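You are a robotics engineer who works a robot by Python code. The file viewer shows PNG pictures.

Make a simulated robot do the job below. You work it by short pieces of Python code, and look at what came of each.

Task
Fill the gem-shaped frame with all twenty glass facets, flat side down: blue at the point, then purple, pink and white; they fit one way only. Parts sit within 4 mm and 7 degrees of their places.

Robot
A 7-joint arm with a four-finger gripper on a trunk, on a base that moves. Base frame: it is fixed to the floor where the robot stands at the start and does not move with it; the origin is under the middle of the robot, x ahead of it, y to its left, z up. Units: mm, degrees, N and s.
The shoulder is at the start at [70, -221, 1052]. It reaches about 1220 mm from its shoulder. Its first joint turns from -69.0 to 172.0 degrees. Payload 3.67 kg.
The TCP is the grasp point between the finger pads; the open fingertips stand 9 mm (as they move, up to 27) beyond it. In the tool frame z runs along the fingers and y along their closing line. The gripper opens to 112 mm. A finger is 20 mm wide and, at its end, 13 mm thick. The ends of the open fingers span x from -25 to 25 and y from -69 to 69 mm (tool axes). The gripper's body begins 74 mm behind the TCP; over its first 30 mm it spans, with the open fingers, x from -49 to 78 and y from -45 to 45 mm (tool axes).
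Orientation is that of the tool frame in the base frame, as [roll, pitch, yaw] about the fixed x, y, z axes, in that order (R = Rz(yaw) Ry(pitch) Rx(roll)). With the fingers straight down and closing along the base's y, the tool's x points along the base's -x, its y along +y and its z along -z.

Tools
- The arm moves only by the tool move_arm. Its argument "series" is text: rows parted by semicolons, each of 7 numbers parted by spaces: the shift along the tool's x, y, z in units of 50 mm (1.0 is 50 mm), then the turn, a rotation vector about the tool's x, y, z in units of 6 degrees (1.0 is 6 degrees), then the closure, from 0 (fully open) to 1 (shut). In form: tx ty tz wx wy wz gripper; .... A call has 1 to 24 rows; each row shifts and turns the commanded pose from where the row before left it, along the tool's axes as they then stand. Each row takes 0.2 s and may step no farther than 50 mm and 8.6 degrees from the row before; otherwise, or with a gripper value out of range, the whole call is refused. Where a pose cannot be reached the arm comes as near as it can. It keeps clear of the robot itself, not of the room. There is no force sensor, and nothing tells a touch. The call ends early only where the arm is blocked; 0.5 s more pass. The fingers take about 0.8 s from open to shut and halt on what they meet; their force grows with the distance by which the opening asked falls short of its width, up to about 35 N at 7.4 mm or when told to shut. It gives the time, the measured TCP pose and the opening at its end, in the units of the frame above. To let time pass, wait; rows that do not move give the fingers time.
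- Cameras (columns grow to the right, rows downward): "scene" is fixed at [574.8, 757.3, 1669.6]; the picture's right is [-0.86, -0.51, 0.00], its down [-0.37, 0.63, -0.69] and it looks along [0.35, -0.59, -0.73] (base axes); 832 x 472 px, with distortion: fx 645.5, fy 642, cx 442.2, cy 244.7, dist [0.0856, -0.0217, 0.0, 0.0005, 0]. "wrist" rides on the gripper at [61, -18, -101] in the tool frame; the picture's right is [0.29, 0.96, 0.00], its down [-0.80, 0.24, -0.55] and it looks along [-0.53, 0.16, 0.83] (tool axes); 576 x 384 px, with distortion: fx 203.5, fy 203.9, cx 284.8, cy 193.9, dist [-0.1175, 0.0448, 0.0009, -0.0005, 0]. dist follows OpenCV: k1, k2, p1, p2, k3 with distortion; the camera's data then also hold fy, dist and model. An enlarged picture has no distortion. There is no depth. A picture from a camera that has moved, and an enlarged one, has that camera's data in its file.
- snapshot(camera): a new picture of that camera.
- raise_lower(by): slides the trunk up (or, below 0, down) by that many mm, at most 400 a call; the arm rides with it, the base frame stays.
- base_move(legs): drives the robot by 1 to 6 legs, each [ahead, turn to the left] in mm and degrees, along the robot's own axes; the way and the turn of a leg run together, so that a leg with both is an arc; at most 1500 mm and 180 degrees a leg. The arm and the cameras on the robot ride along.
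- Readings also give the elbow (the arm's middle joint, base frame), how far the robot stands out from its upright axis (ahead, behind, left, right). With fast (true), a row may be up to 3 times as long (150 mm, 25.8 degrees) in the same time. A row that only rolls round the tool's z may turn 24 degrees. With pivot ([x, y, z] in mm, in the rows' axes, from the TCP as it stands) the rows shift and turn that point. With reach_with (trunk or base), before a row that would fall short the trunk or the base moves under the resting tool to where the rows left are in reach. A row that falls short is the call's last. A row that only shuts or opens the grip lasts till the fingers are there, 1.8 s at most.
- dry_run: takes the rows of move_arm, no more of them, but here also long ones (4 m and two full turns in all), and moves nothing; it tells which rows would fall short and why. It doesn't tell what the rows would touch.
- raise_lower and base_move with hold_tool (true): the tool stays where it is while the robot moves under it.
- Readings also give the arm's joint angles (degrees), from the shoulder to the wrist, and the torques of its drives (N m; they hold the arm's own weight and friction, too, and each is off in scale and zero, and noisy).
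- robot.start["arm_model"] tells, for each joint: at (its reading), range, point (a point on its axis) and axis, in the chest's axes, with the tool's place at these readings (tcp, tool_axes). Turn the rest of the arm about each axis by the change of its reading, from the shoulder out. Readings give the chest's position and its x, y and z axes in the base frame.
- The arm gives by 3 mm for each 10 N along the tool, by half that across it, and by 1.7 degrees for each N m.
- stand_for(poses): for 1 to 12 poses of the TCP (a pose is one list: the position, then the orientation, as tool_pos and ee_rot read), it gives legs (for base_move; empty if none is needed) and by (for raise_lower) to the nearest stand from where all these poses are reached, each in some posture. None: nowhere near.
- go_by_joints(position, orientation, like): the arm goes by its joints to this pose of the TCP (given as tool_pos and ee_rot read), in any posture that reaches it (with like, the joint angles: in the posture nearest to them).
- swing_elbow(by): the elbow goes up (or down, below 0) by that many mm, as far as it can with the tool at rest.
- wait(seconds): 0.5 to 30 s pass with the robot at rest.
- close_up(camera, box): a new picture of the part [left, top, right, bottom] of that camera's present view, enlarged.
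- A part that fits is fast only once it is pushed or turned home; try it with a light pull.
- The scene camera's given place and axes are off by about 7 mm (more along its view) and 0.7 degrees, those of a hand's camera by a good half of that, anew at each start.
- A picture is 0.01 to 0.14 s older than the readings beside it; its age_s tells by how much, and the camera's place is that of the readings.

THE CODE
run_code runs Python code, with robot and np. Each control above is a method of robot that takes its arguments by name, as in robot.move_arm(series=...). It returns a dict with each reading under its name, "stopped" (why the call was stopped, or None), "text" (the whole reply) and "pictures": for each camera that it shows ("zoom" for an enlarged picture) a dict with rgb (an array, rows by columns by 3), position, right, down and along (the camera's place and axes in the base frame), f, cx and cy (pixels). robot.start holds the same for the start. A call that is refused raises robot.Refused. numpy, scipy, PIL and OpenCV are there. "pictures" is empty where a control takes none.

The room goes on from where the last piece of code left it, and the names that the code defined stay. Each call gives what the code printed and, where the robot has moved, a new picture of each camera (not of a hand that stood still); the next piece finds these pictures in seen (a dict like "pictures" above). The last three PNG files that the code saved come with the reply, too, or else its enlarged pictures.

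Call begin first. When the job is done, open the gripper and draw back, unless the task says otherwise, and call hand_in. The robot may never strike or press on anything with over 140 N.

Request:
begin()

```text
The code runs in /workdir/runs/start0.
t: 0.0
tool_pos: [408.2, 341.7, 1097.2]
ee_rot: [-180.0, 0.0, -179.9]
width: 112.0
joint angles: [119.3, -6.4, 97.5, 98.5, 119.3, 89.3, -73.3]
joint torques: [50.22, 9.26, 15.19, -9.95, -0.35, -0.17, 0.25]
elbow: [514.2, -126.1, 1305.8]
trunk travel left (down, up): [-500.0, 340.0]
robot x, y, heading: [1.9, -0.6, 0.0]
stands out: [607.0, 280.0, 420.0, 300.0]
chest position: [-0.0, 0.3, 1052.2]
chest axes: [[1.0, 0.0, -0.0002], [0.0, 1.0, 0.0], [0.0002, 0.0, 1.0]]
at 0 s; pictures: scene, wrist
```

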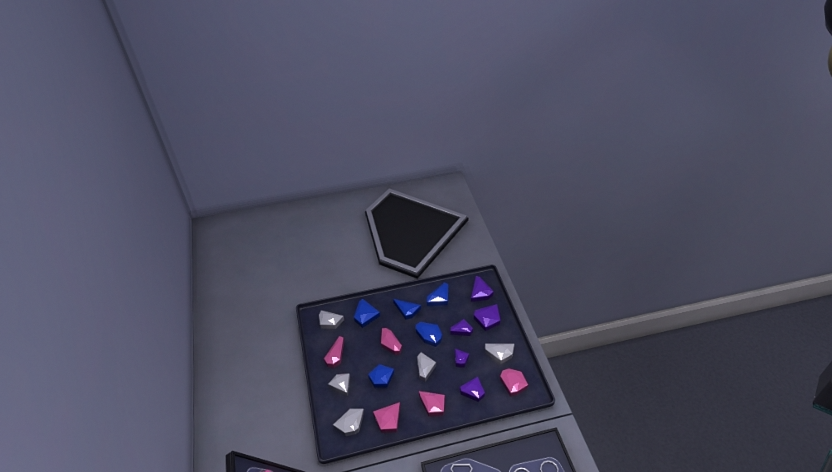

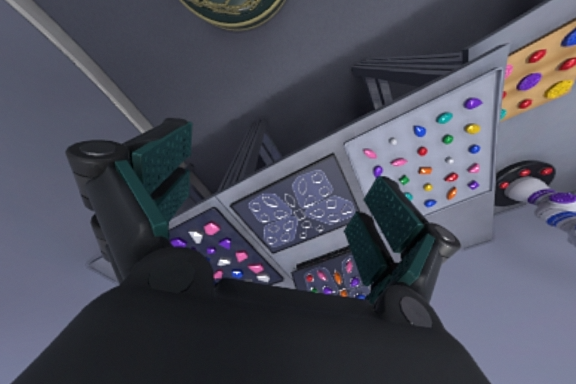

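```python
print(robot.start.keys())
for k,v in robot.start.items():
    if k not in ('pictures','text'): print(k, v)
for k,v in robot.start['pictures'].items():
    print(k, {a:b for a,b in v.items() if a!='rgb'})
r=robot.close_up(camera='scene', box=[280,170,580,472])
print(r['text'])
print({a:b for a,b in r['pictures']['zoom'].items() if a!='rgb'}, r['pictures']['zoom']['rgb'].shape)
r=robot.close_up(camera='scene', box=[350,180,480,285])
```

```text
dict_keys(['stopped', 'text', 't', 'tool_pos', 'ee_rot', 'width', 'joint angles', 'joint torques', 'elbow', 'trunk travel left (down, up)', 'robot x, y, heading', 'stands out', 'chest position', 'chest axes', 'pictures', 'arm_model'])
stopped None
t 0.0
tool_pos [408.2, 341.7, 1097.2]
ee_rot [-180.0, 0.0, -179.9]
width 112.0
joint angles [119.3, -6.4, 97.5, 98.5, 119.3, 89.3, -73.3]
joint torques [50.22, 9.26, 15.19, -9.95, -0.35, -0.17, 0.25]
elbow [514.2, -126.1, 1305.8]
trunk travel left (down, up) [-500.0, 340.0]
robot x, y, heading [1.9, -0.6, 0.0]
stands out [607.0, 280.0, 420.0, 300.0]
chest position [-0.0, 0.3, 1052.2]
chest axes [[1.0, 0.0, -0.0002], [0.0, 1.0, 0.0], [0.0002, 0.0, 1.0]]
arm_model {'at': [119.26, -6.38, 97.49, 98.51, 119.27, 89.27, -73.31], 'range': [[-66.0, 170.0], [-23.0, 147.0], [-147.0, 147.0], [2.0, 144.0], [-164.0, 164.0], [-115.0, 115.0], [-172.0, 172.0]], 'point': [[69.8, -136.1, 0.1], [69.8, -221.4, 0.1], [205.1, -204.1, 75.9], [514.8, -127.6, 255.0], [501.2, 28.9, 270.9], [407.8, 341.6, 266.7], [407.8, 341.6, 211.7]], 'axis': [[0.0, -1.0, 0.0], [0.489, 0.0, -0.8723], [0.8669, 0.1112, 0.4859], [-0.4722, -0.1295, 0.8719], [-0.2864, 0.958, -0.0128], [-0.9581, -0.2865, -0.0006], [0.0006, 0.0001, -1.0]], 'slides': [False, False, False, False, False, False, False], 'tcp': [407.9, 341.6, 45.2],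 'tool_axes': [[-1.0, 0.0007, -0.0006], [0.0007, 1.0, 0.0001], [0.0006, 0.0001, -1.0]]}
scene {'position': array([ 574.8,  757.3, 1669.6]), 'right': array([-0.8601, -0.5102,  0.    ]), 'down': array([-0.3713,  0.626 , -0.6858]), 'along': array([ 0.3498, -0.5898, -0.7278]), 'f': 645.5, 'cx': 442.2, 'cy': 244.7, 'fy': 642.0, 'dist': array([ 0.0856, -0.0217,  0.    ,  0.0005,  0.    ]), 'model': 'radial', 'age_s': 0.104}
wrist {'position': array([ 347. ,  322.4, 1197.3]), 'right': array([-2.872e-01,  9.579e-01,  4.000e-04]), 'down': array([0.7975, 0.2389, 0.554 ]), 'along': array([ 0.5304,  0.1594, -0.8325]), 'f': 203.5, 'cx': 284.8, 'cy': 193.9, 'fy': 203.9, 'dist': array([-0.1175,  0.0448,  0.0009, -0.0005,  0.    ]), 'model': 'radial', 'age_s': 0.115}
1.57 times; it has an f, cx and cy of its own
{'position': array([ 574.8,  757.3, 1669.6]), 'right': array([-0.8601, -0.5102,  0.    ]), 'down': array([-0.3713,  0.626 , -0.6858]), 'along': array([ 0.3498, -0.5898, -0.7278]), 'f': 1014.6, 'cx': 434.9, 'cy': 117.8, 'age_s': 0.104} (474, 832, 3)
at 0 s; pictures: 002_zoom.png, 003_zoom.png
```

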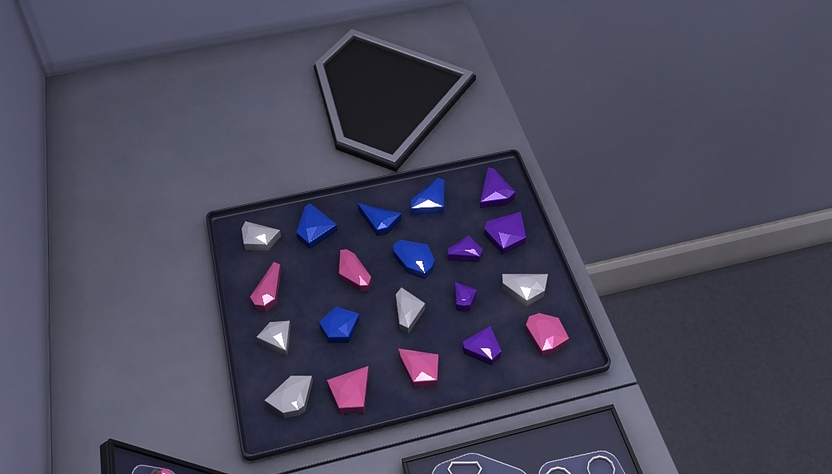

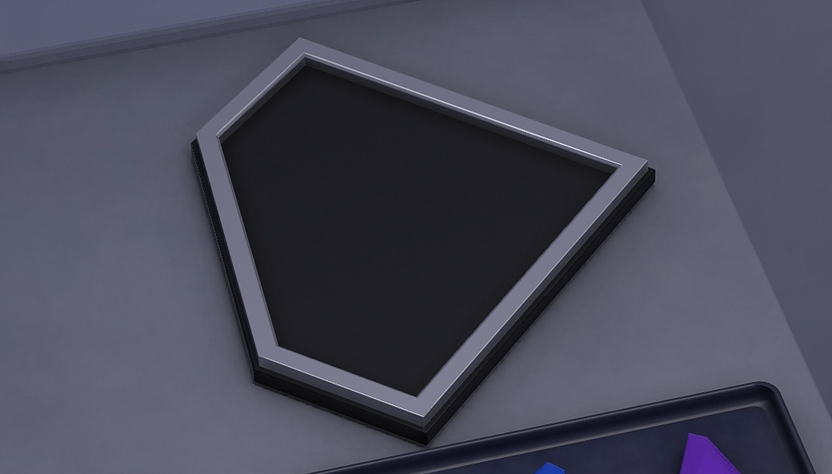

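```python
from PIL import Image
Z={}
def zoom(cam,box):
    r=robot.close_up(camera=cam, box=box); return r['pictures']['zoom']
boxes=[[305,285,443,363],[400,268,538,346],[310,335,448,413],[410,325,548,403],[320,375,458,453]]
for i,b in enumerate(boxes):
    Z[i]=zoom('scene',b); print({a:b for a,b in Z[i].items() if a in('f','cx','cy')}, Z[i]['rgb'].shape)
Image.fromarray(np.vstack([Z[0]['rgb'],Z[1]['rgb']])).save('a.png')
Image.fromarray(np.vstack([Z[2]['rgb'],Z[3]['rgb']])).save('b.png')
Image.fromarray(Z[4]['rgb']).save('c.png')
```

```text
{'f': 3905.2, 'cx': 826.9, 'cy': -244.3} (474, 832, 3)
{'f': 3898.2, 'cx': 254.6, 'cy': -140.7} (474, 832, 3)
{'f': 3909.8, 'cx': 796.9, 'cy': -546.6} (474, 832, 3)
{'f': 3902.8, 'cx': 194.5, 'cy': -485.0} (474, 832, 3)
{'f': 3912.2, 'cx': 736.4, 'cy': -786.9} (474, 832, 3)
at 0 s; pictures: a.png, b.png, c.png
```

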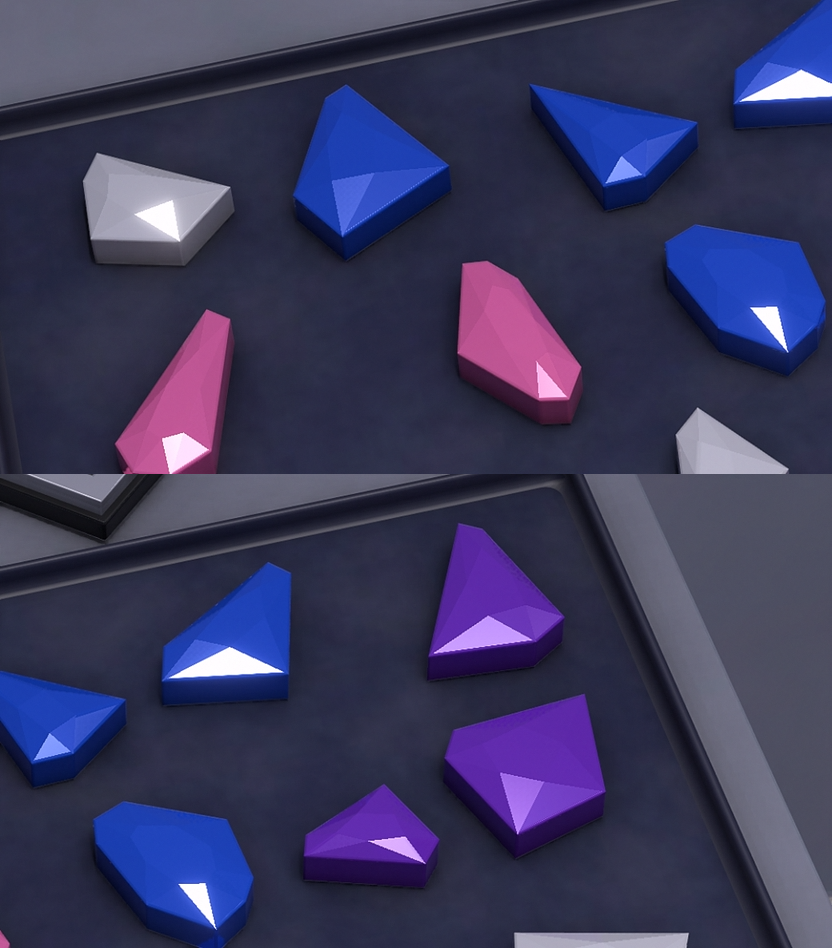

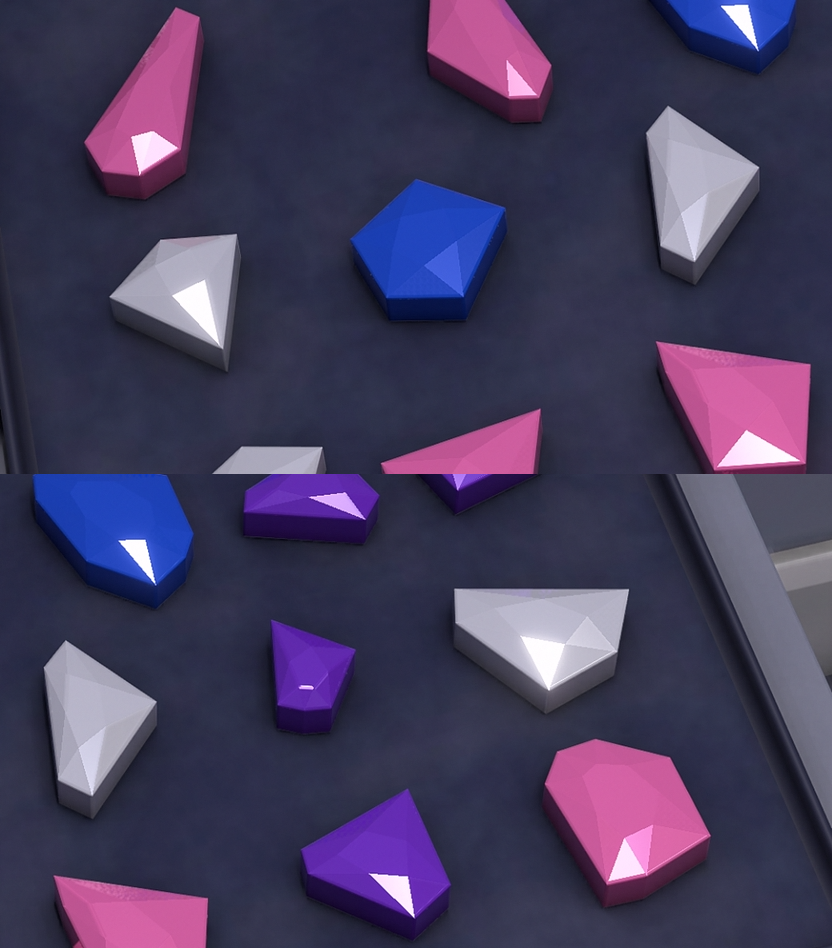

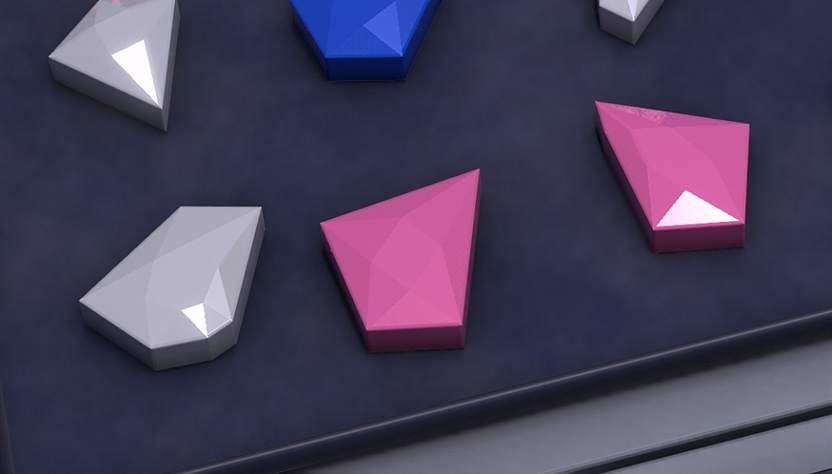

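```python
import cv2, time
from scipy.spatial.transform import Rotation as Rot
def camK(c):
    fy=c.get('fy',c['f']); return np.array([[c['f'],0,c['cx']],[0,fy,c['cy']],[0,0,1.]]), np.array(c.get('dist',np.zeros(5)),float)
def camR(c):
    R=np.array([c['right'],c['down'],c['along']],float).T
    u,s,vt=np.linalg.svd(R); return u@vt
def rays(c,px):
    K,d=camK(c); px=np.array(px,float).reshape(-1,1,2)
    n=cv2.undistortPointsIter(px,K,d,None,None,(3,50,1e-9)).reshape(-1,2) if hasattr(cv2,'undistortPointsIter') else cv2.undistortPoints(px,K,d).reshape(-1,2)
    v=np.c_[n,np.ones(len(n))]@camR(c).T
    return v/np.linalg.norm(v,axis=1)[:,None]
def unproj(c,px,z):
    v=rays(c,px); p=np.array(c['position'],float); t=(z-p[2])/v[:,2]
    return p+v*t[:,None]
def proj(c,P):
    K,d=camK(c); P=np.array(P,float).reshape(-1,3); Q=(P-c['position'])@camR(c)
    return cv2.projectPoints(Q,np.zeros(3),np.zeros(3),K,d)[0].reshape(-1,2)
def tri(cs,pxs):
    A=np.zeros((3,3));b=np.zeros(3)
    for c,p in zip(cs,pxs):
        v=rays(c,p)[0]; M=np.eye(3)-np.outer(v,v); A+=M; b+=M@c['position']
    X=np.linalg.solve(A,b); return X,[np.round(proj(c,X)[0]-p,1) for c,p in zip(cs,pxs)]
S0=robot.start['pictures']['scene']; W0=robot.start['pictures']['wrist']
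np.set_printoptions(precision=2,suppress=True,linewidth=160)
print(tri([S0,W0],[(514,380),(211,228)]))
print(tri([S0,W0],[(499,351),(196,237)]))
print(tri([S0,W0],[(553,403),(215,207)]))
print(tri([S0,W0],[(556,429),(232,205)]))
z=zoom('wrist',[140,120,380,300])
print(cv2.__version__)
```

```text
(array([751.13, 244.48, 807.85]), [array([ 0.1, -2.3]), array([ 1.2, -0.6])])
(array([794.71, 208.72, 809.85]), [array([ 0.4, -3.1]), array([ 1.7, -0.8])])
(array([685.36, 245.84, 799.52]), [array([-0. , -1.9]), array([ 1. , -0.5])])
(array([664.  , 285.59, 803.76]), [array([-0.1, -1.3]), array([ 0.7, -0.3])])
4.12.0
at 0 s; pictures: 009_zoom.png
```

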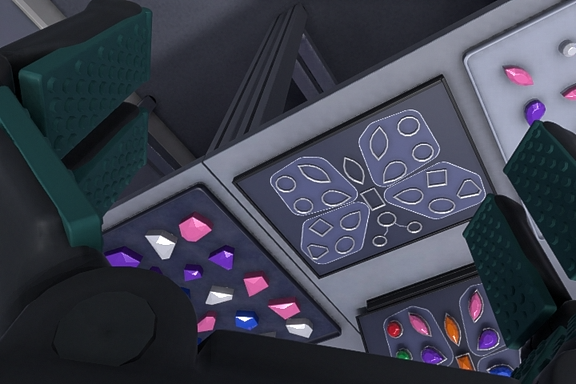

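```python
def ortho(c,x0,x1,y0,y1,z,s=2.0):
    # image: up = +x, left = +y
    xs=np.arange(x1,x0,-1/s); ys=np.arange(y1,y0,-1/s)
    X,Y=np.meshgrid(xs,ys,indexing='ij')
    p=proj(c,np.c_[X.ravel(),Y.ravel(),np.full(X.size,z)]).reshape(X.shape+(2,)).astype(np.float32)
    return cv2.remap(c['rgb'],p[...,0],p[...,1],cv2.INTER_CUBIC)
im=ortho(S0,550,1350,-350,550,800,1.0)
im=np.ascontiguousarray(im)
for x in range(600,1350,100):
    cv2.line(im,(0,1350-x),(900,1350-x),(255,255,0),1); cv2.putText(im,str(x),(0,1350-x-2),0,0.4,(255,255,0))
for y in range(-300,550,100):
    cv2.line(im,(550-y,0),(550-y,800),(255,255,0),1); cv2.putText(im,str(y),(550-y+2,12),0,0.4,(255,255,0))
Image.fromarray(im).save('a.png')
print(unproj(S0,[(461,170),(570,412),(193,217),(192,470),(297,305),(495,266),(553,403),(320,462),(468,218),(389,189),(365,210),(380,263),(417,276)],798))
```

```text
[[1069.66 -153.67  798.  ]
 [ 656.88  248.54  798.  ]
 [1440.58  231.01  798.  ]
 [1071.3   593.8   798.  ]
 [1133.59  298.27  798.  ]
 [ 885.14   48.04  798.  ]
 [ 684.28  247.83  798.  ]
 [ 926.84  497.82  798.  ]
 [ 987.24  -35.68  798.  ]
 [1165.3   -27.81  798.  ]
 [1171.11   47.37  798.  ]
 [1067.06  147.51  798.  ]
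 [ 993.07  139.71  798.  ]]
at 0 s; pictures: a.png
```

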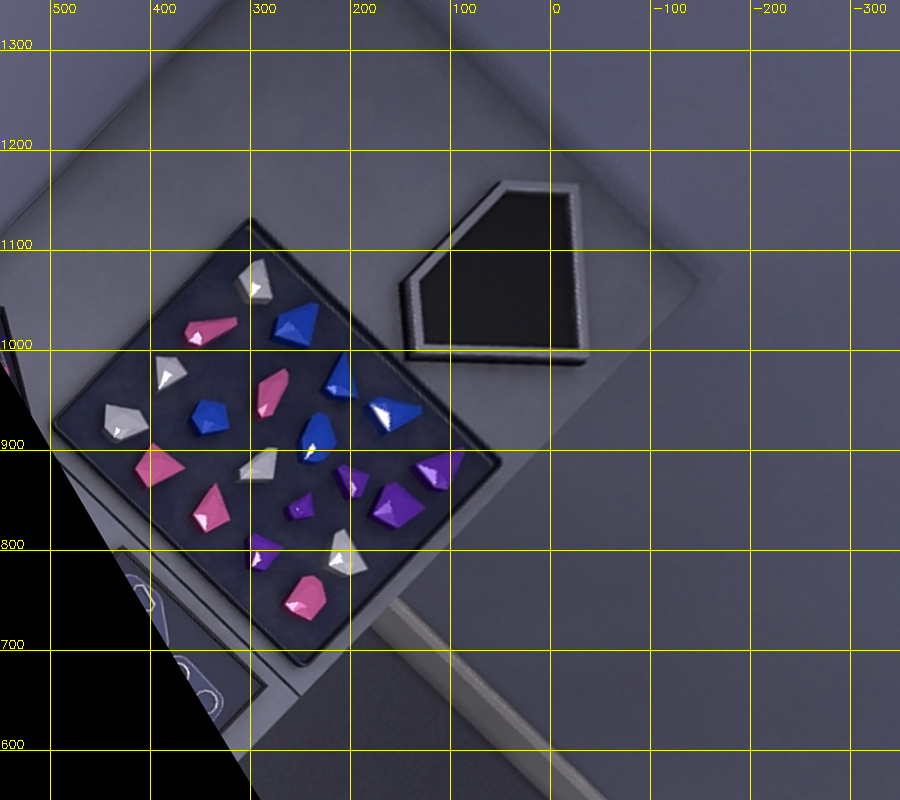

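```python
import pickle, os
print(os.cpu_count())
PX={'W1':(331,319),'B1':(366,312),'B2':(407,307),'B3':(438,293),'U1':(482,287),
'P1':(334,350),'P2':(391,339),'B4':(429,333),'U2':(461,327),'U3':(487,315),
'W2':(340,382),'B5':(381,375),'W3':(426,365),'U4':(461,357),'W4':(500,351),
'W5':(349,420),'P3':(387,416),'P4':(432,402),'U5':(473,388),'P5':(514,380)}
def zoomc(cam,c,k=6):
    W,H=(832,472) if cam=='scene' else (576,384)
    w,h=W/k,H/k
    x0=min(max(c[0]-w/2,0),W-w); y0=min(max(c[1]-h/2,0),H-h)
    return zoom(cam,[int(round(x0)),int(round(y0)),int(round(x0))+int(np.ceil(w)),int(round(y0))+int(np.ceil(h))])
t=time.time()
SZ={n:zoomc('scene',p) for n,p in PX.items()}
FZ=[zoomc('scene',(416,215)),zoomc('scene',(416,250))]
print(time.time()-t)
pickle.dump((SZ,FZ,S0,W0),open('s0.pkl','wb'))
tiles=[]
for n,c in SZ.items():
    im=c['rgb'][237-130:237+130,416-130:416+130].copy(); cv2.putText(im,n,(5,20),0,0.7,(255,255,0),2); tiles.append(im)
Image.fromarray(np.vstack([np.hstack(tiles[i*5:i*5+5]) for i in range(4)])).save('a.png')
```

```text
2
16.224207401275635
at 0 s; pictures: a.png
```

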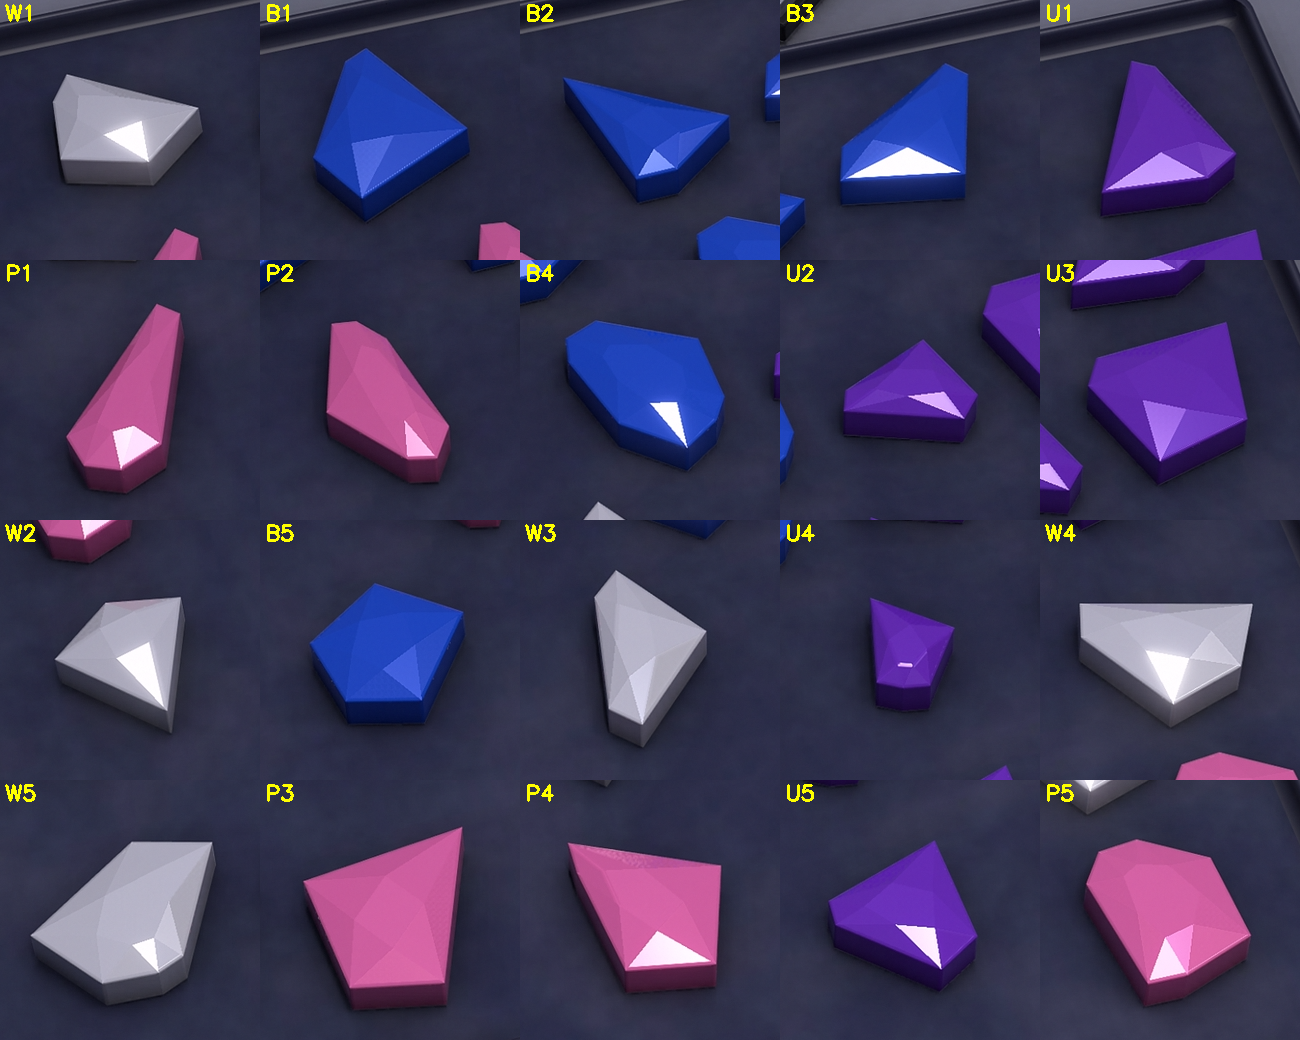

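```python
z1=zoom('scene',[380,140,520,220]); z2=zoom('scene',[530,270,832,400]); z3=zoom('scene',[120,150,260,260])
```

```text
at 0 s; pictures: 032_zoom.png, 033_zoom.png, 034_zoom.png
```

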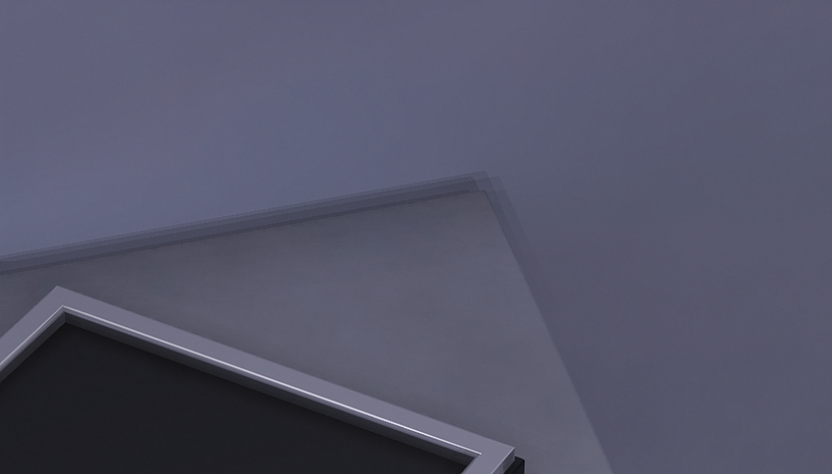

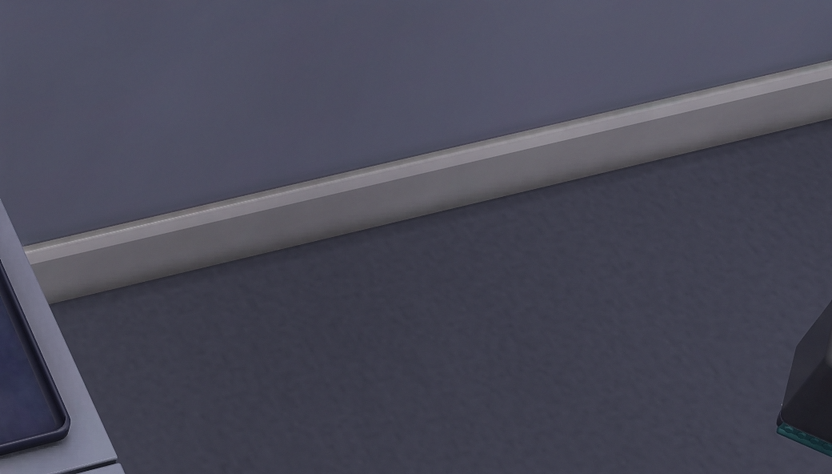

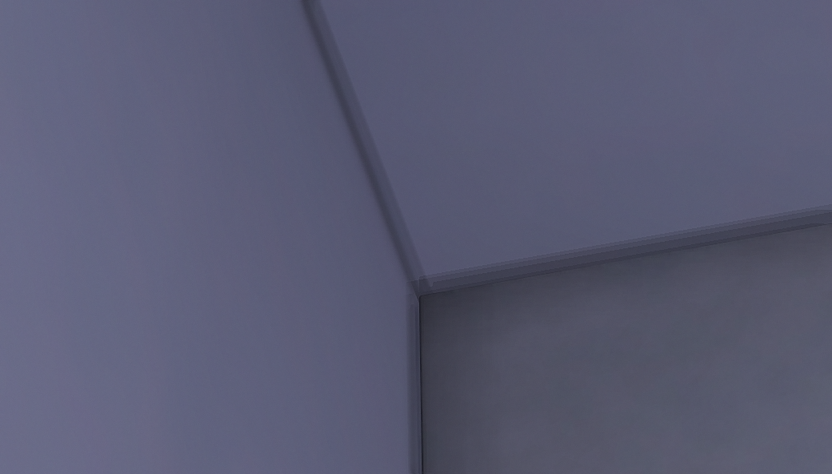

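```python
a=unproj(z1,[(0,273),(484,191),(612,473)],795); b=unproj(z3,[(421,295),(421,473)],795)
print(a,b)
d=b[0]-a[1]; TH=np.arctan2(d[1],d[0]); print(np.degrees(TH))
EU=np.array([np.cos(TH),np.sin(TH)]); EV=np.array([-EU[1],EU[0]])
def uv(P): P=np.atleast_2d(P); return np.c_[P[:,:2]@EU,P[:,:2]@EV]
print('table',uv(a),uv(b))
print('skirt floor',uv(unproj(z2,[(52,303),(831,119)],0)))
for h in (60,80,100): print('skirt top',h,uv(unproj(z2,[(24,246),(831,60)],h)),uv(unproj(z2,[(30,265),(831,78)],h)))
print('frame',uv(unproj(S0,[(468,218),(389,189),(365,210),(380,263),(417,276)],805)))
```

```text
[[1188.84  -27.67  795.  ]
 [1066.65 -150.7   795.  ]
 [ 960.76  -48.59  795.  ]] [[1442.33  233.11  795.  ]
 [1363.36  310.99  795.  ]]
45.61300383374617
table [[ 811.82 -868.94]
 [ 638.43 -867.67]
 [ 637.33 -720.58]] [[1175.5  -867.67]
 [1175.92 -756.76]]
skirt floor [[ 349.27 -859.76]
 [-619.96 -862.73]]
skirt top 60 [[ 373.22 -898.92]
 [-620.35 -902.88]] [[ 375.72 -874.62]
 [-602.74 -879.41]]
skirt top 80 [[ 380.3  -886.27]
 [-600.92 -890.19]] [[ 382.77 -862.28]
 [-583.53 -867.  ]]
skirt top 100 [[ 387.38 -873.62]
 [-581.49 -877.49]] [[ 389.82 -849.93]
 [-564.32 -854.6 ]]
frame [[ 667.32 -723.65]
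 [ 796.45 -844.42]
 [ 853.77 -796.37]
 [ 852.55 -653.12]
 [ 795.69 -606.09]]
at 0 s; pictures: none, as the robot has not moved
```

```python
AM=robot.start['arm_model']
def Rm(e): return Rot.from_euler('xyz',e,degrees=True).as_matrix()
def eul(R): return Rot.from_matrix(R).as_euler('xyz',degrees=True)
ST={'r':robot.start,'g':0.0}
LOG=[]
def upd(r):
    ST['r']=r; LOG.append({k:v for k,v in r.items() if k not in('pictures','text')})
    if r['stopped']: print('STOPPED',r['stopped'])
    return r
def cur():
    r=ST['r']; return np.array(r['tool_pos'],float),Rm(r['ee_rot'])
def status():
    r=ST['r']; print('t',r['t'],'pos',r['tool_pos'],'rot',r['ee_rot'],'w',r['width'],'q',r['joint angles'],'elbow',r['elbow'],'elb uv',uv(np.array(r['elbow']))[0])
def fk(q,chest=None,axes=None):
    T=np.eye(4); pts=[]
    for i in range(7):
        a=np.array(AM['axis'][i]);a=a/np.linalg.norm(a);p=np.array(AM['point'][i])
        pts.append(T[:3,:3]@p+T[:3,3])
        R=Rot.from_rotvec(a*np.radians(q[i]-AM['at'][i])).as_matrix()
        M=np.eye(4);M[:3,:3]=R;M[:3,3]=p-R@p;T=T@M
    p=T[:3,:3]@np.array(AM['tcp'])+T[:3,3]; R=T[:3,:3]@np.array(AM['tool_axes']).T
    r=ST['r']; c=np.array(r['chest position'] if chest is None else chest); A=np.array(r['chest axes'] if axes is None else axes).T
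    return A@p+c, A@R, np.array(pts)@A.T+c
def Rdown(yaw):
    # yaw = direction (deg, base frame) in which the camera looks (-tool x); 0 -> start pose
    return Rm([180,0,180+yaw])
def mkrows(p0,R0,p1,R1,g,step=40,astep=8,n=None):
    rv=Rot.from_matrix(R0.T@R1).as_rotvec(degrees=True); ang=np.linalg.norm(rv)
    if n is None: n=int(max(1,np.ceil(np.linalg.norm(p1-p0)/step),np.ceil(ang/astep)))
    rows=[];R=R0.copy();dR=Rot.from_rotvec(rv/n,degrees=True).as_matrix()
    for i in range(n):
        d=R.T@(p1-p0)/n
        rows.append(list(d/50)+list(rv/n/6)+[g]); R=R@dR
    return rows
def ser(rows): return '; '.join(' '.join('%.5f'%x for x in r) for r in rows)
r=upd(robot.base_move(legs=[[0,26],[212,0],[0,4]]))
print(r['text'])
```

```text
t: 3.9
tool_pos: [376.8, 589.6, 1097.1]
ee_rot: [-180.0, -0.1, -150.4]
width: 112.0
joint angles: [119.2, -6.4, 97.5, 98.5, 119.3, 89.3, -73.3]
joint torques: [50.98, 9.65, 15.11, -10.06, -0.65, -0.4, 0.17]
elbow: [701.4, 236.5, 1307.1]
trunk travel left (down, up): [-500.0, 340.0]
robot x, y, heading: [191.6, 89.9, 29.6]
stands out: [607.0, 280.0, 420.0, 300.0]
chest position: [190.7, 90.4, 1051.2]
chest axes: [[0.8694, 0.4941, -0.0002], [-0.4941, 0.8694, 0.0003], [0.0003, -0.0002, 1.0]]
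at 4 s; pictures: scene, wrist
```

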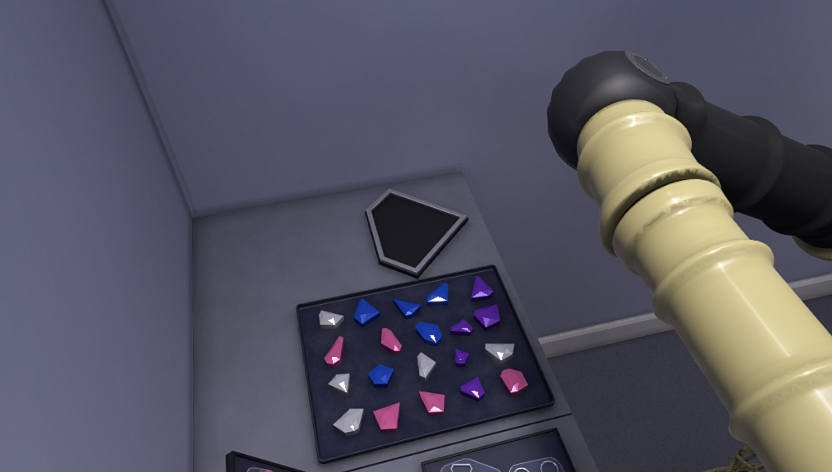

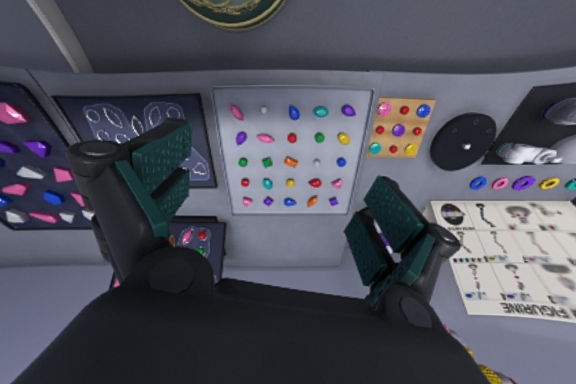

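```python
def move(p,R=None,g=None,step=40,astep=8,extra=0):
    p0,R0=cur()
    if R is None: R=R0
    if g is None: g=ST['g']
    rows=mkrows(p0,R0,np.array(p,float),R,g,step,astep)+[[0]*6+[g]]*extra
    ST['g']=g
    for i in range(0,len(rows),24):
        r=upd(robot.move_arm(series=ser(rows[i:i+24])))
        if r['stopped']: break
    return r
p0,R0=cur()
print(robot.dry_run(series=ser(mkrows(p0,R0,np.array([850,300,1000.]),Rdown(30),0)))['text'])
r=move([650,420,1060],Rdown(30)); status()
r=move([850,300,1000],Rdown(30)); status()
print(fk(r['joint angles']))
```

```text
every row is in reach
t 6.1 pos [647.7, 419.6, 1060.0] rot [179.8, 0.0, -150.4] w 112.0 q [112.0, 26.2, 93.3, 113.4, 113.4, 93.6, -91.3] elbow [844.2, -16.2, 1235.9] elb uv [ 578.94 -614.62]
t 8.4 pos [852.4, 302.0, 998.0] rot [180.0, 0.0, -150.0] w 112.0 q [106.3, 44.8, 88.8, 109.6, 104.3, 95.8, -115.0] elbow [856.4, -177.0, 1162.3] elb uv [ 472.56 -735.82]
(array([851.88, 301.37, 997.67]), array([[-0.87, -0.5 ,  0.  ],
       [-0.5 ,  0.87, -0.  ],
       [-0.  , -0.  , -1.  ]]), array([[ 317.9 ,    6.61, 1051.86],
       [ 360.03,  -67.56, 1051.84],
       [ 506.74, -110.74, 1082.85],
       [ 857.87, -176.49, 1161.84],
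       [ 879.82,  -22.06, 1186.33],
       [ 851.6 ,  301.44, 1219.17],
       [ 851.64,  301.43, 1164.17]]))
at 8 s; pictures: scene, wrist
```

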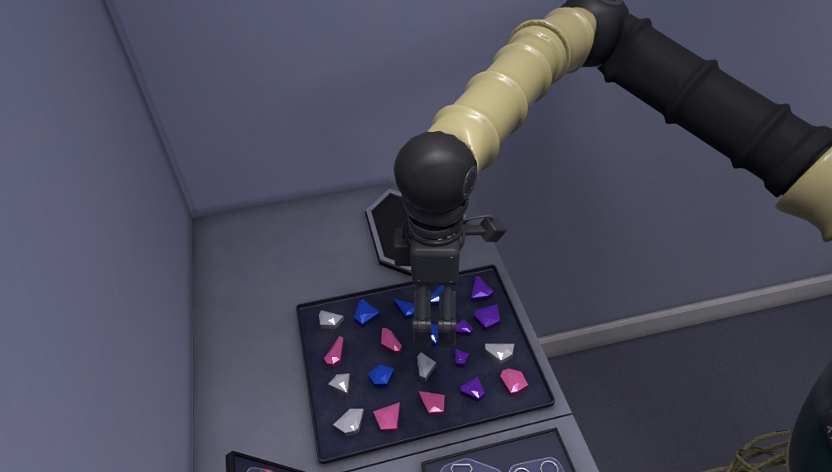

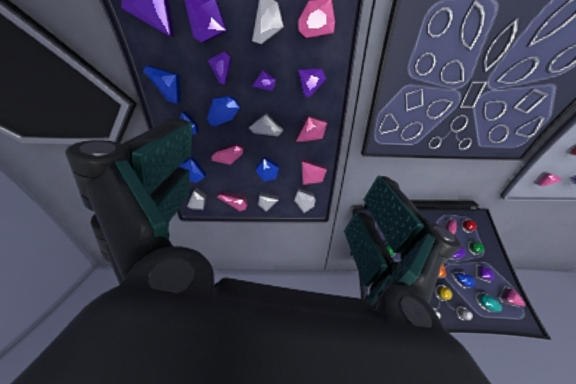

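```python
r=upd(robot.swing_elbow(by=200)); status()
z1=zoom('scene',[350,120,530,360]); z2=zoom('scene',[370,270,508,350])
```

```text
t 10.6 pos [853.3, 300.7, 998.1] rot [179.9, 0.0, -149.5] w 112.0 q [136.8, 35.5, 48.9, 109.5, 123.0, 71.2, -126.3] elbow [776.4, -155.1, 1356.2] elb uv [ 432.25 -663.33]
at 11 s; pictures: scene, wrist, 042_zoom.png, 043_zoom.png
```

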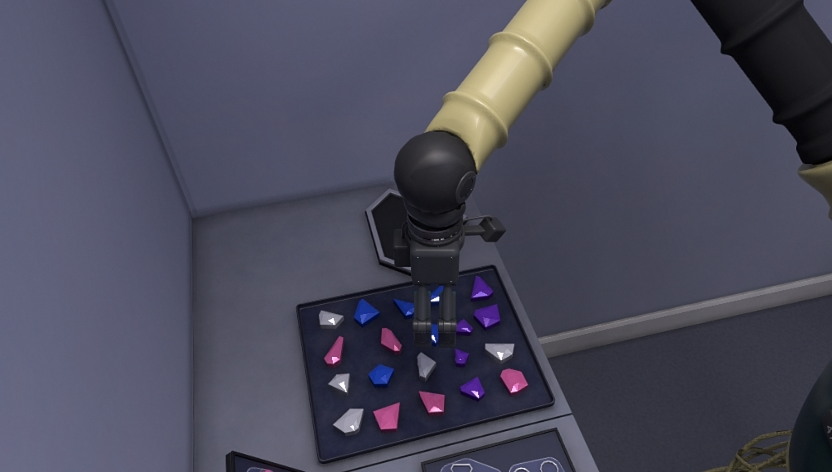

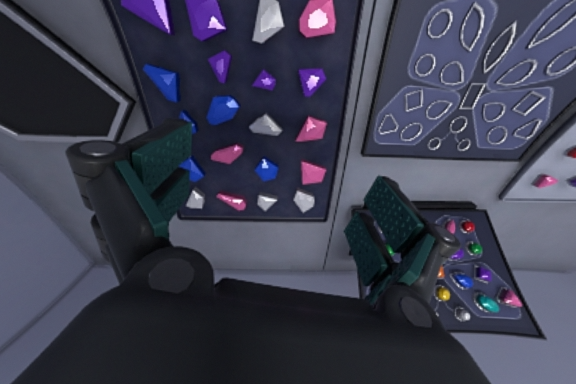

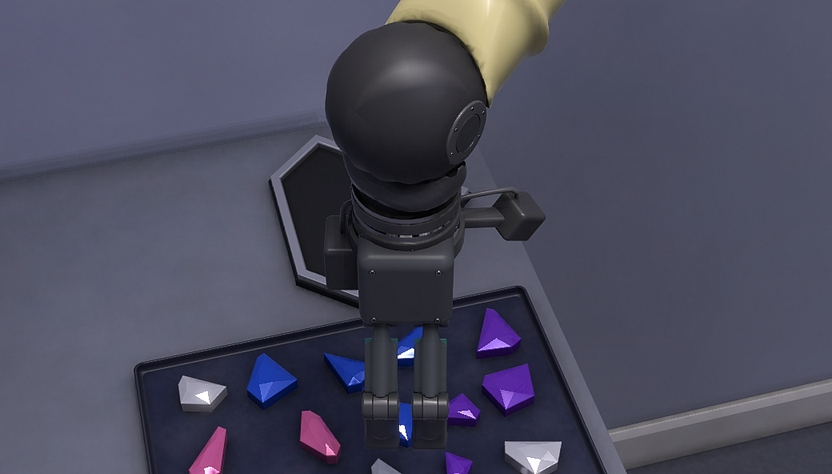

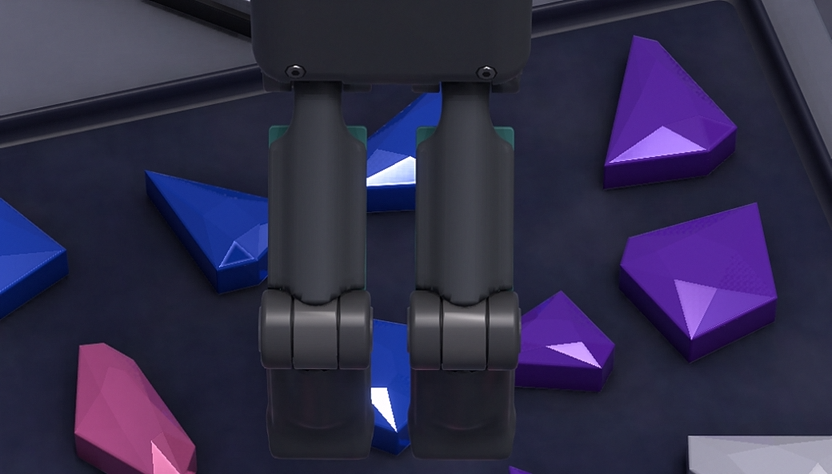

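```python
CMD={'p':cur()[0],'R':cur()[1]}
ERR=[]
def sync():
    CMD['p'],CMD['R']=cur()
def send(rows):
    for i in range(0,len(rows),24):
        r=upd(robot.move_arm(series=ser(rows[i:i+24])))
        if r['stopped']:
            sync(); raise RuntimeError('stopped: '+str(r['stopped'])+r['text'])
    return r
def path(wps,step=40,astep=8,extra=0):
    # wps: list of (p,R,g[,step])
    rows=[];p0,R0=CMD['p'],CMD['R'];g=ST['g']
    for w in wps:
        p=p0 if w[0] is None else np.array(w[0],float); R=R0 if w[1] is None else w[1]; g=g if w[2] is None else w[2]
        rows+=mkrows(p0,R0,p,R,g,w[3] if len(w)>3 else step,astep); p0,R0=p,R
    rows+=[[0]*6+[g]]*extra
    ST['g']=g; CMD['p'],CMD['R']=p0,R0
    r=send(rows)
    pm,Rq=cur(); e=pm-p0; er=Rot.from_matrix(Rq@R0.T).as_rotvec(degrees=True); ERR.append((p0,R0,pm,Rq))
    ST['e']=e; ST['er']=er
    return r
def move(p=None,R=None,g=None,step=40,astep=8,extra=0): return path([(p,R,g)],step,astep,extra)
def status():
    r=ST['r']; print('t',r['t'],'pos',r['tool_pos'],'rot',r['ee_rot'],'w',r['width'],'q',r['joint angles'],'elb uvz',np.round(uv(np.array(r['elbow']))[0]),r['elbow'][2],'err',ST.get('e'),ST.get('er'))
r=move([850,330,980],Rdown(115),0.65,extra=3); status()
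c=proj(S0,cur()[0])[0]
z1=zoomc('scene',c-[0,15],4); z2=zoomc('wrist',(285,180),2.5)
```

```text
t 14.0 pos [852.3, 322.6, 987.6] rot [-179.8, 0.0, -89.3] w 38.7 q [87.7, 39.6, 113.1, 107.7, 94.8, 111.2, -172.4] elb uvz [ 525. -716.] 1034.3 err [ 2.3 -7.4  7.6] [  0.04  -0.2  -24.3 ]
at 14 s; pictures: scene, wrist, 046_zoom.png, 047_zoom.png
```

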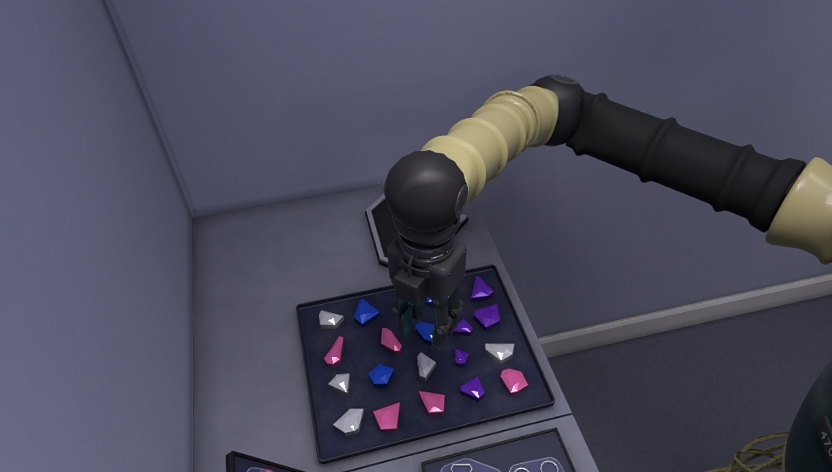

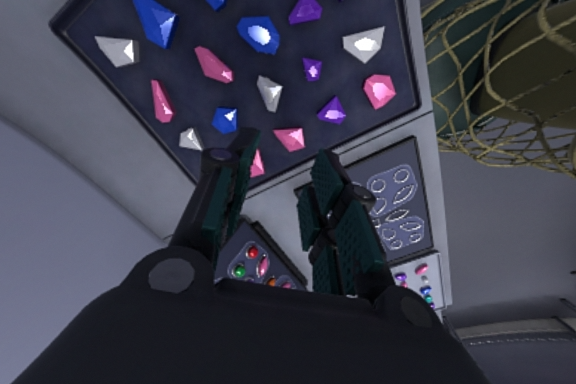

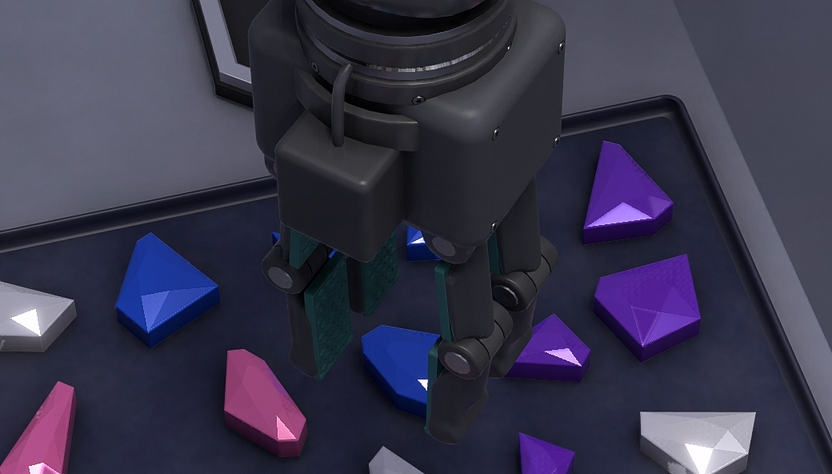

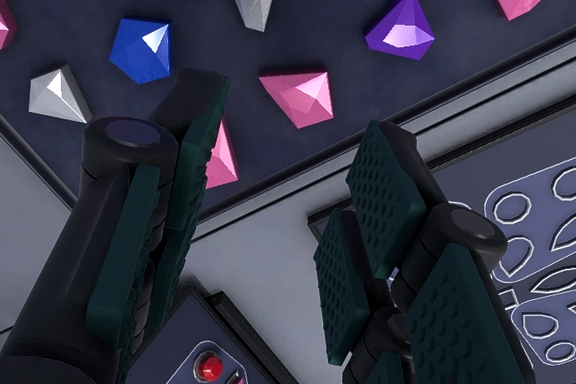

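```python
print(r['text'])
sync()
def yaw_of(R): return np.degrees(np.arctan2(-R[1,0],-R[0,0]))
r=move([850,330,980],Rdown(20)); status()
r=upd(robot.swing_elbow(by=300)); status()
r=move([850,330,980],Rdown(-60)); status()
c=proj(S0,cur()[0])[0]
z1=zoomc('scene',c-[0,15],4)
```

```text
t: 14.0
tool_pos: [852.3, 322.6, 987.6]
ee_rot: [-179.8, 0.0, -89.3]
width: 38.7
joint angles: [87.7, 39.6, 113.1, 107.7, 94.8, 111.2, -172.4]
joint torques: [63.74, -2.02, 15.28, -0.19, -0.36, -0.15, 0.29]
elbow: [879.0, -125.2, 1034.3]
out of reach, approached as far as the arm can: row 9 (row 9: joint 7 at its end (1 is at the shoulder); short by 3.0 mm and 7.0 degrees)
joints allow a turn about the tool's z of: [340.0, 0.0]
trunk travel left (down, up): [-500.0, 340.0]
robot x, y, heading: [191.6, 89.9, 29.6]
stands out: [747.0, 280.0, 300.0, 618.0]
chest position: [190.4, 90.6, 1036.9]
chest axes: [[0.8695, 0.4939, -0.0002], [-0.4939, 0.8695, 0.0006], [0.0004, -0.0004, 1.0]]
t 16.4 pos [849.7, 330.0, 981.3] rot [-179.8, -0.2, -159.9] w 38.7 q [100.8, 41.7, 94.2, 107.9, 101.4, 98.4, -103.1] elb uvz [ 506. -722.] 1126.2 err [-0.3  0.   1.3] [-0.26  0.12  0.1 ]
t 19.4 pos [849.4, 330.6, 980.5] rot [-179.9, -0.2, -159.9] w 38.7 q [144.7, 22.8, 34.4, 107.8, 136.8, 59.2, -124.7] elb uvz [ 450. -567.] 1428.7 err [-0.3  0.   1.3] [-0.26  0.12  0.1 ]
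t 22.1 pos [848.3, 330.1, 981.9] rot [-179.7, 0.0, 120.2] w 38.7 q [146.6, 20.0, 30.9, 107.9, 141.0, 56.7, -48.1] elb uvz [ 447. -539.] 1443.6 err [-1.7  0.1  1.9] [-0.15  0.26  0.2 ]
at 22 s; pictures: scene, wrist, 052_zoom.png
```

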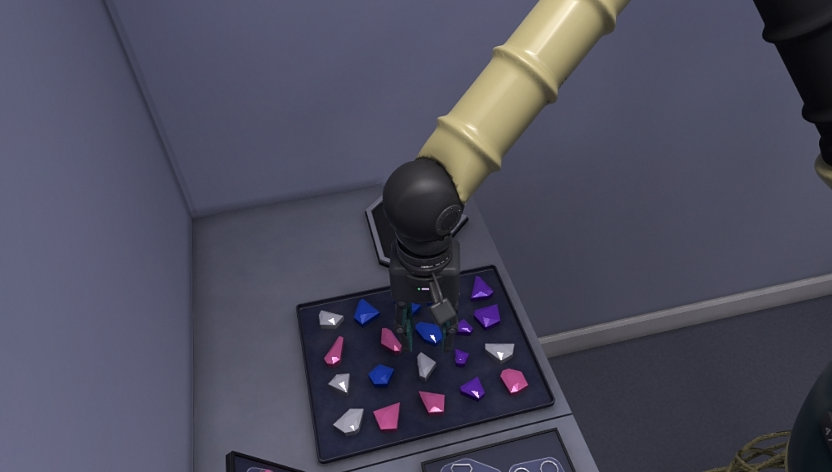

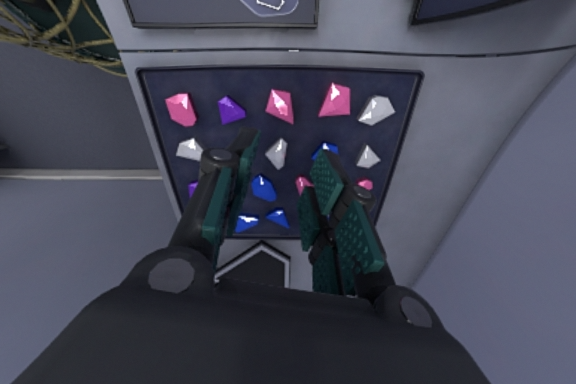

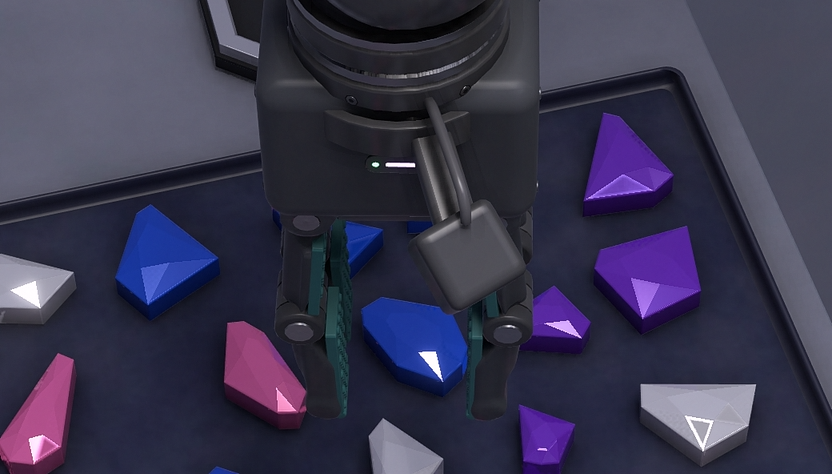

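```python
MV={'W1':[(67,74),(198,107),(149,161),(62,160),(53,102)],
'B1':[(366,48),(467,128),(362,197),(314,158),(346,61)],
'B2':[(564,78),(728,115),(677,171),(638,177)],
'B3':[(946,63),(968,74),(965,173),(841,179),(842,148)],
'U1':[(1132,61),(1156,66),(1235,153),(1206,177),(1102,192)],
'P1':[(157,304),(180,314),(163,445),(123,469),(87,467),(67,437)],
'P2':[(332,323),(357,321),(448,426),(437,457),(408,458),(327,412)],
'B4':[(567,339),(596,320),(698,338),(724,397),(717,422),(688,447),(618,421),(566,360)],
'U2':[(923,339),(976,395),(964,419),(844,412),(846,390)],
'U3':[(1227,322),(1246,419),(1160,461),(1087,387),(1097,358)],
'W2':[(106,602),(181,597),(167,710),(55,659)],
'B5':[(376,583),(463,611),(422,699),(347,701),(311,644)],
'W3':[(616,570),(706,631),(641,724),(608,711),(595,597)],
'U4':[(870,598),(953,628),(929,682),(903,687),(877,684)],
'W4':[(1080,604),(1252,604),(1240,666),(1173,704),(1080,636)],
'W5':[(132,842),(212,842),(182,955),(158,972),(105,982),(31,935)],
'P3':[(304,882),(462,827),(445,983),(350,987)],
'P4':[(568,843),(720,866),(715,963),(627,966)],
'U5':[(934,841),(975,937),(941,968),(834,924),(829,901)],
'P5':[(1098,852),(1136,839),(1211,858),(1250,935),(1186,972),(1149,983),(1085,885)]}
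NAMES=list(PX)
def m2z(n,p):
    i=NAMES.index(n); return np.array(p,float)-[260*(i%5),260*(i//5)]+[286,107]
for n,t,b in [('P3',(350,987),(355,1009)),('W1',(149,161),(152,185)),('W3',(641,724),(642,747)),('W4',(1173,704),(1172,727)),('U3',(1160,461),(1160,484))]:
    T=unproj(SZ[n],m2z(n,t),808)[0]
    hs=np.arange(5,16,0.1); e=[np.linalg.norm(proj(SZ[n],T-[0,0,h])[0]-m2z(n,b)) for h in hs]; print(n,hs[np.argmin(e)],min(e))
def area(P): return 0.5*np.sum(P[:,0]*np.roll(P[:,1],-1)-P[:,1]*np.roll(P[:,0],-1))
POLY={}
for n in NAMES:
    P=unproj(SZ[n],m2z(n,MV[n]),808)[:,:2]
    if area(P)<0: P=P[::-1]
    POLY[n]=P
print(sum(area(P) for P in POLY.values()))
def enh(im,g=0.6): return (255*(im/255.)**g).astype(np.uint8)
def sheet(names,fn):
    tiles=[]
    for n in names:
        im=cv2.resize(SZ[n]['rgb'][237-105:237+105,416-105:416+105],None,fx=2,fy=2,interpolation=cv2.INTER_CUBIC); im=enh(im)
        cv2.putText(im,n,(5,20),0,0.7,(255,255,0),2); tiles.append(im)
    while len(tiles)%3: tiles.append(tiles[0]*0)
    Image.fromarray(np.vstack([np.hstack(tiles[i*3:i*3+3]) for i in range(len(tiles)//3)])).save(fn)
sheet(['B1','B3','B4','P1','P2','P5','U4','U2','W1'],'a.png')
Image.fromarray(enh(np.vstack([FZ[0]['rgb'],FZ[1]['rgb']]))).save('b.png')
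```

```text
P3 11.299999999999978 1.8194231947652355
W1 10.999999999999979 1.8203817040880825
W3 11.099999999999978 0.1719148528278804
W4 10.79999999999998 1.7242329753532033
U3 10.59999999999998 1.8979608270431299
18228.12361557636
at 22 s; pictures: a.png, b.png
```

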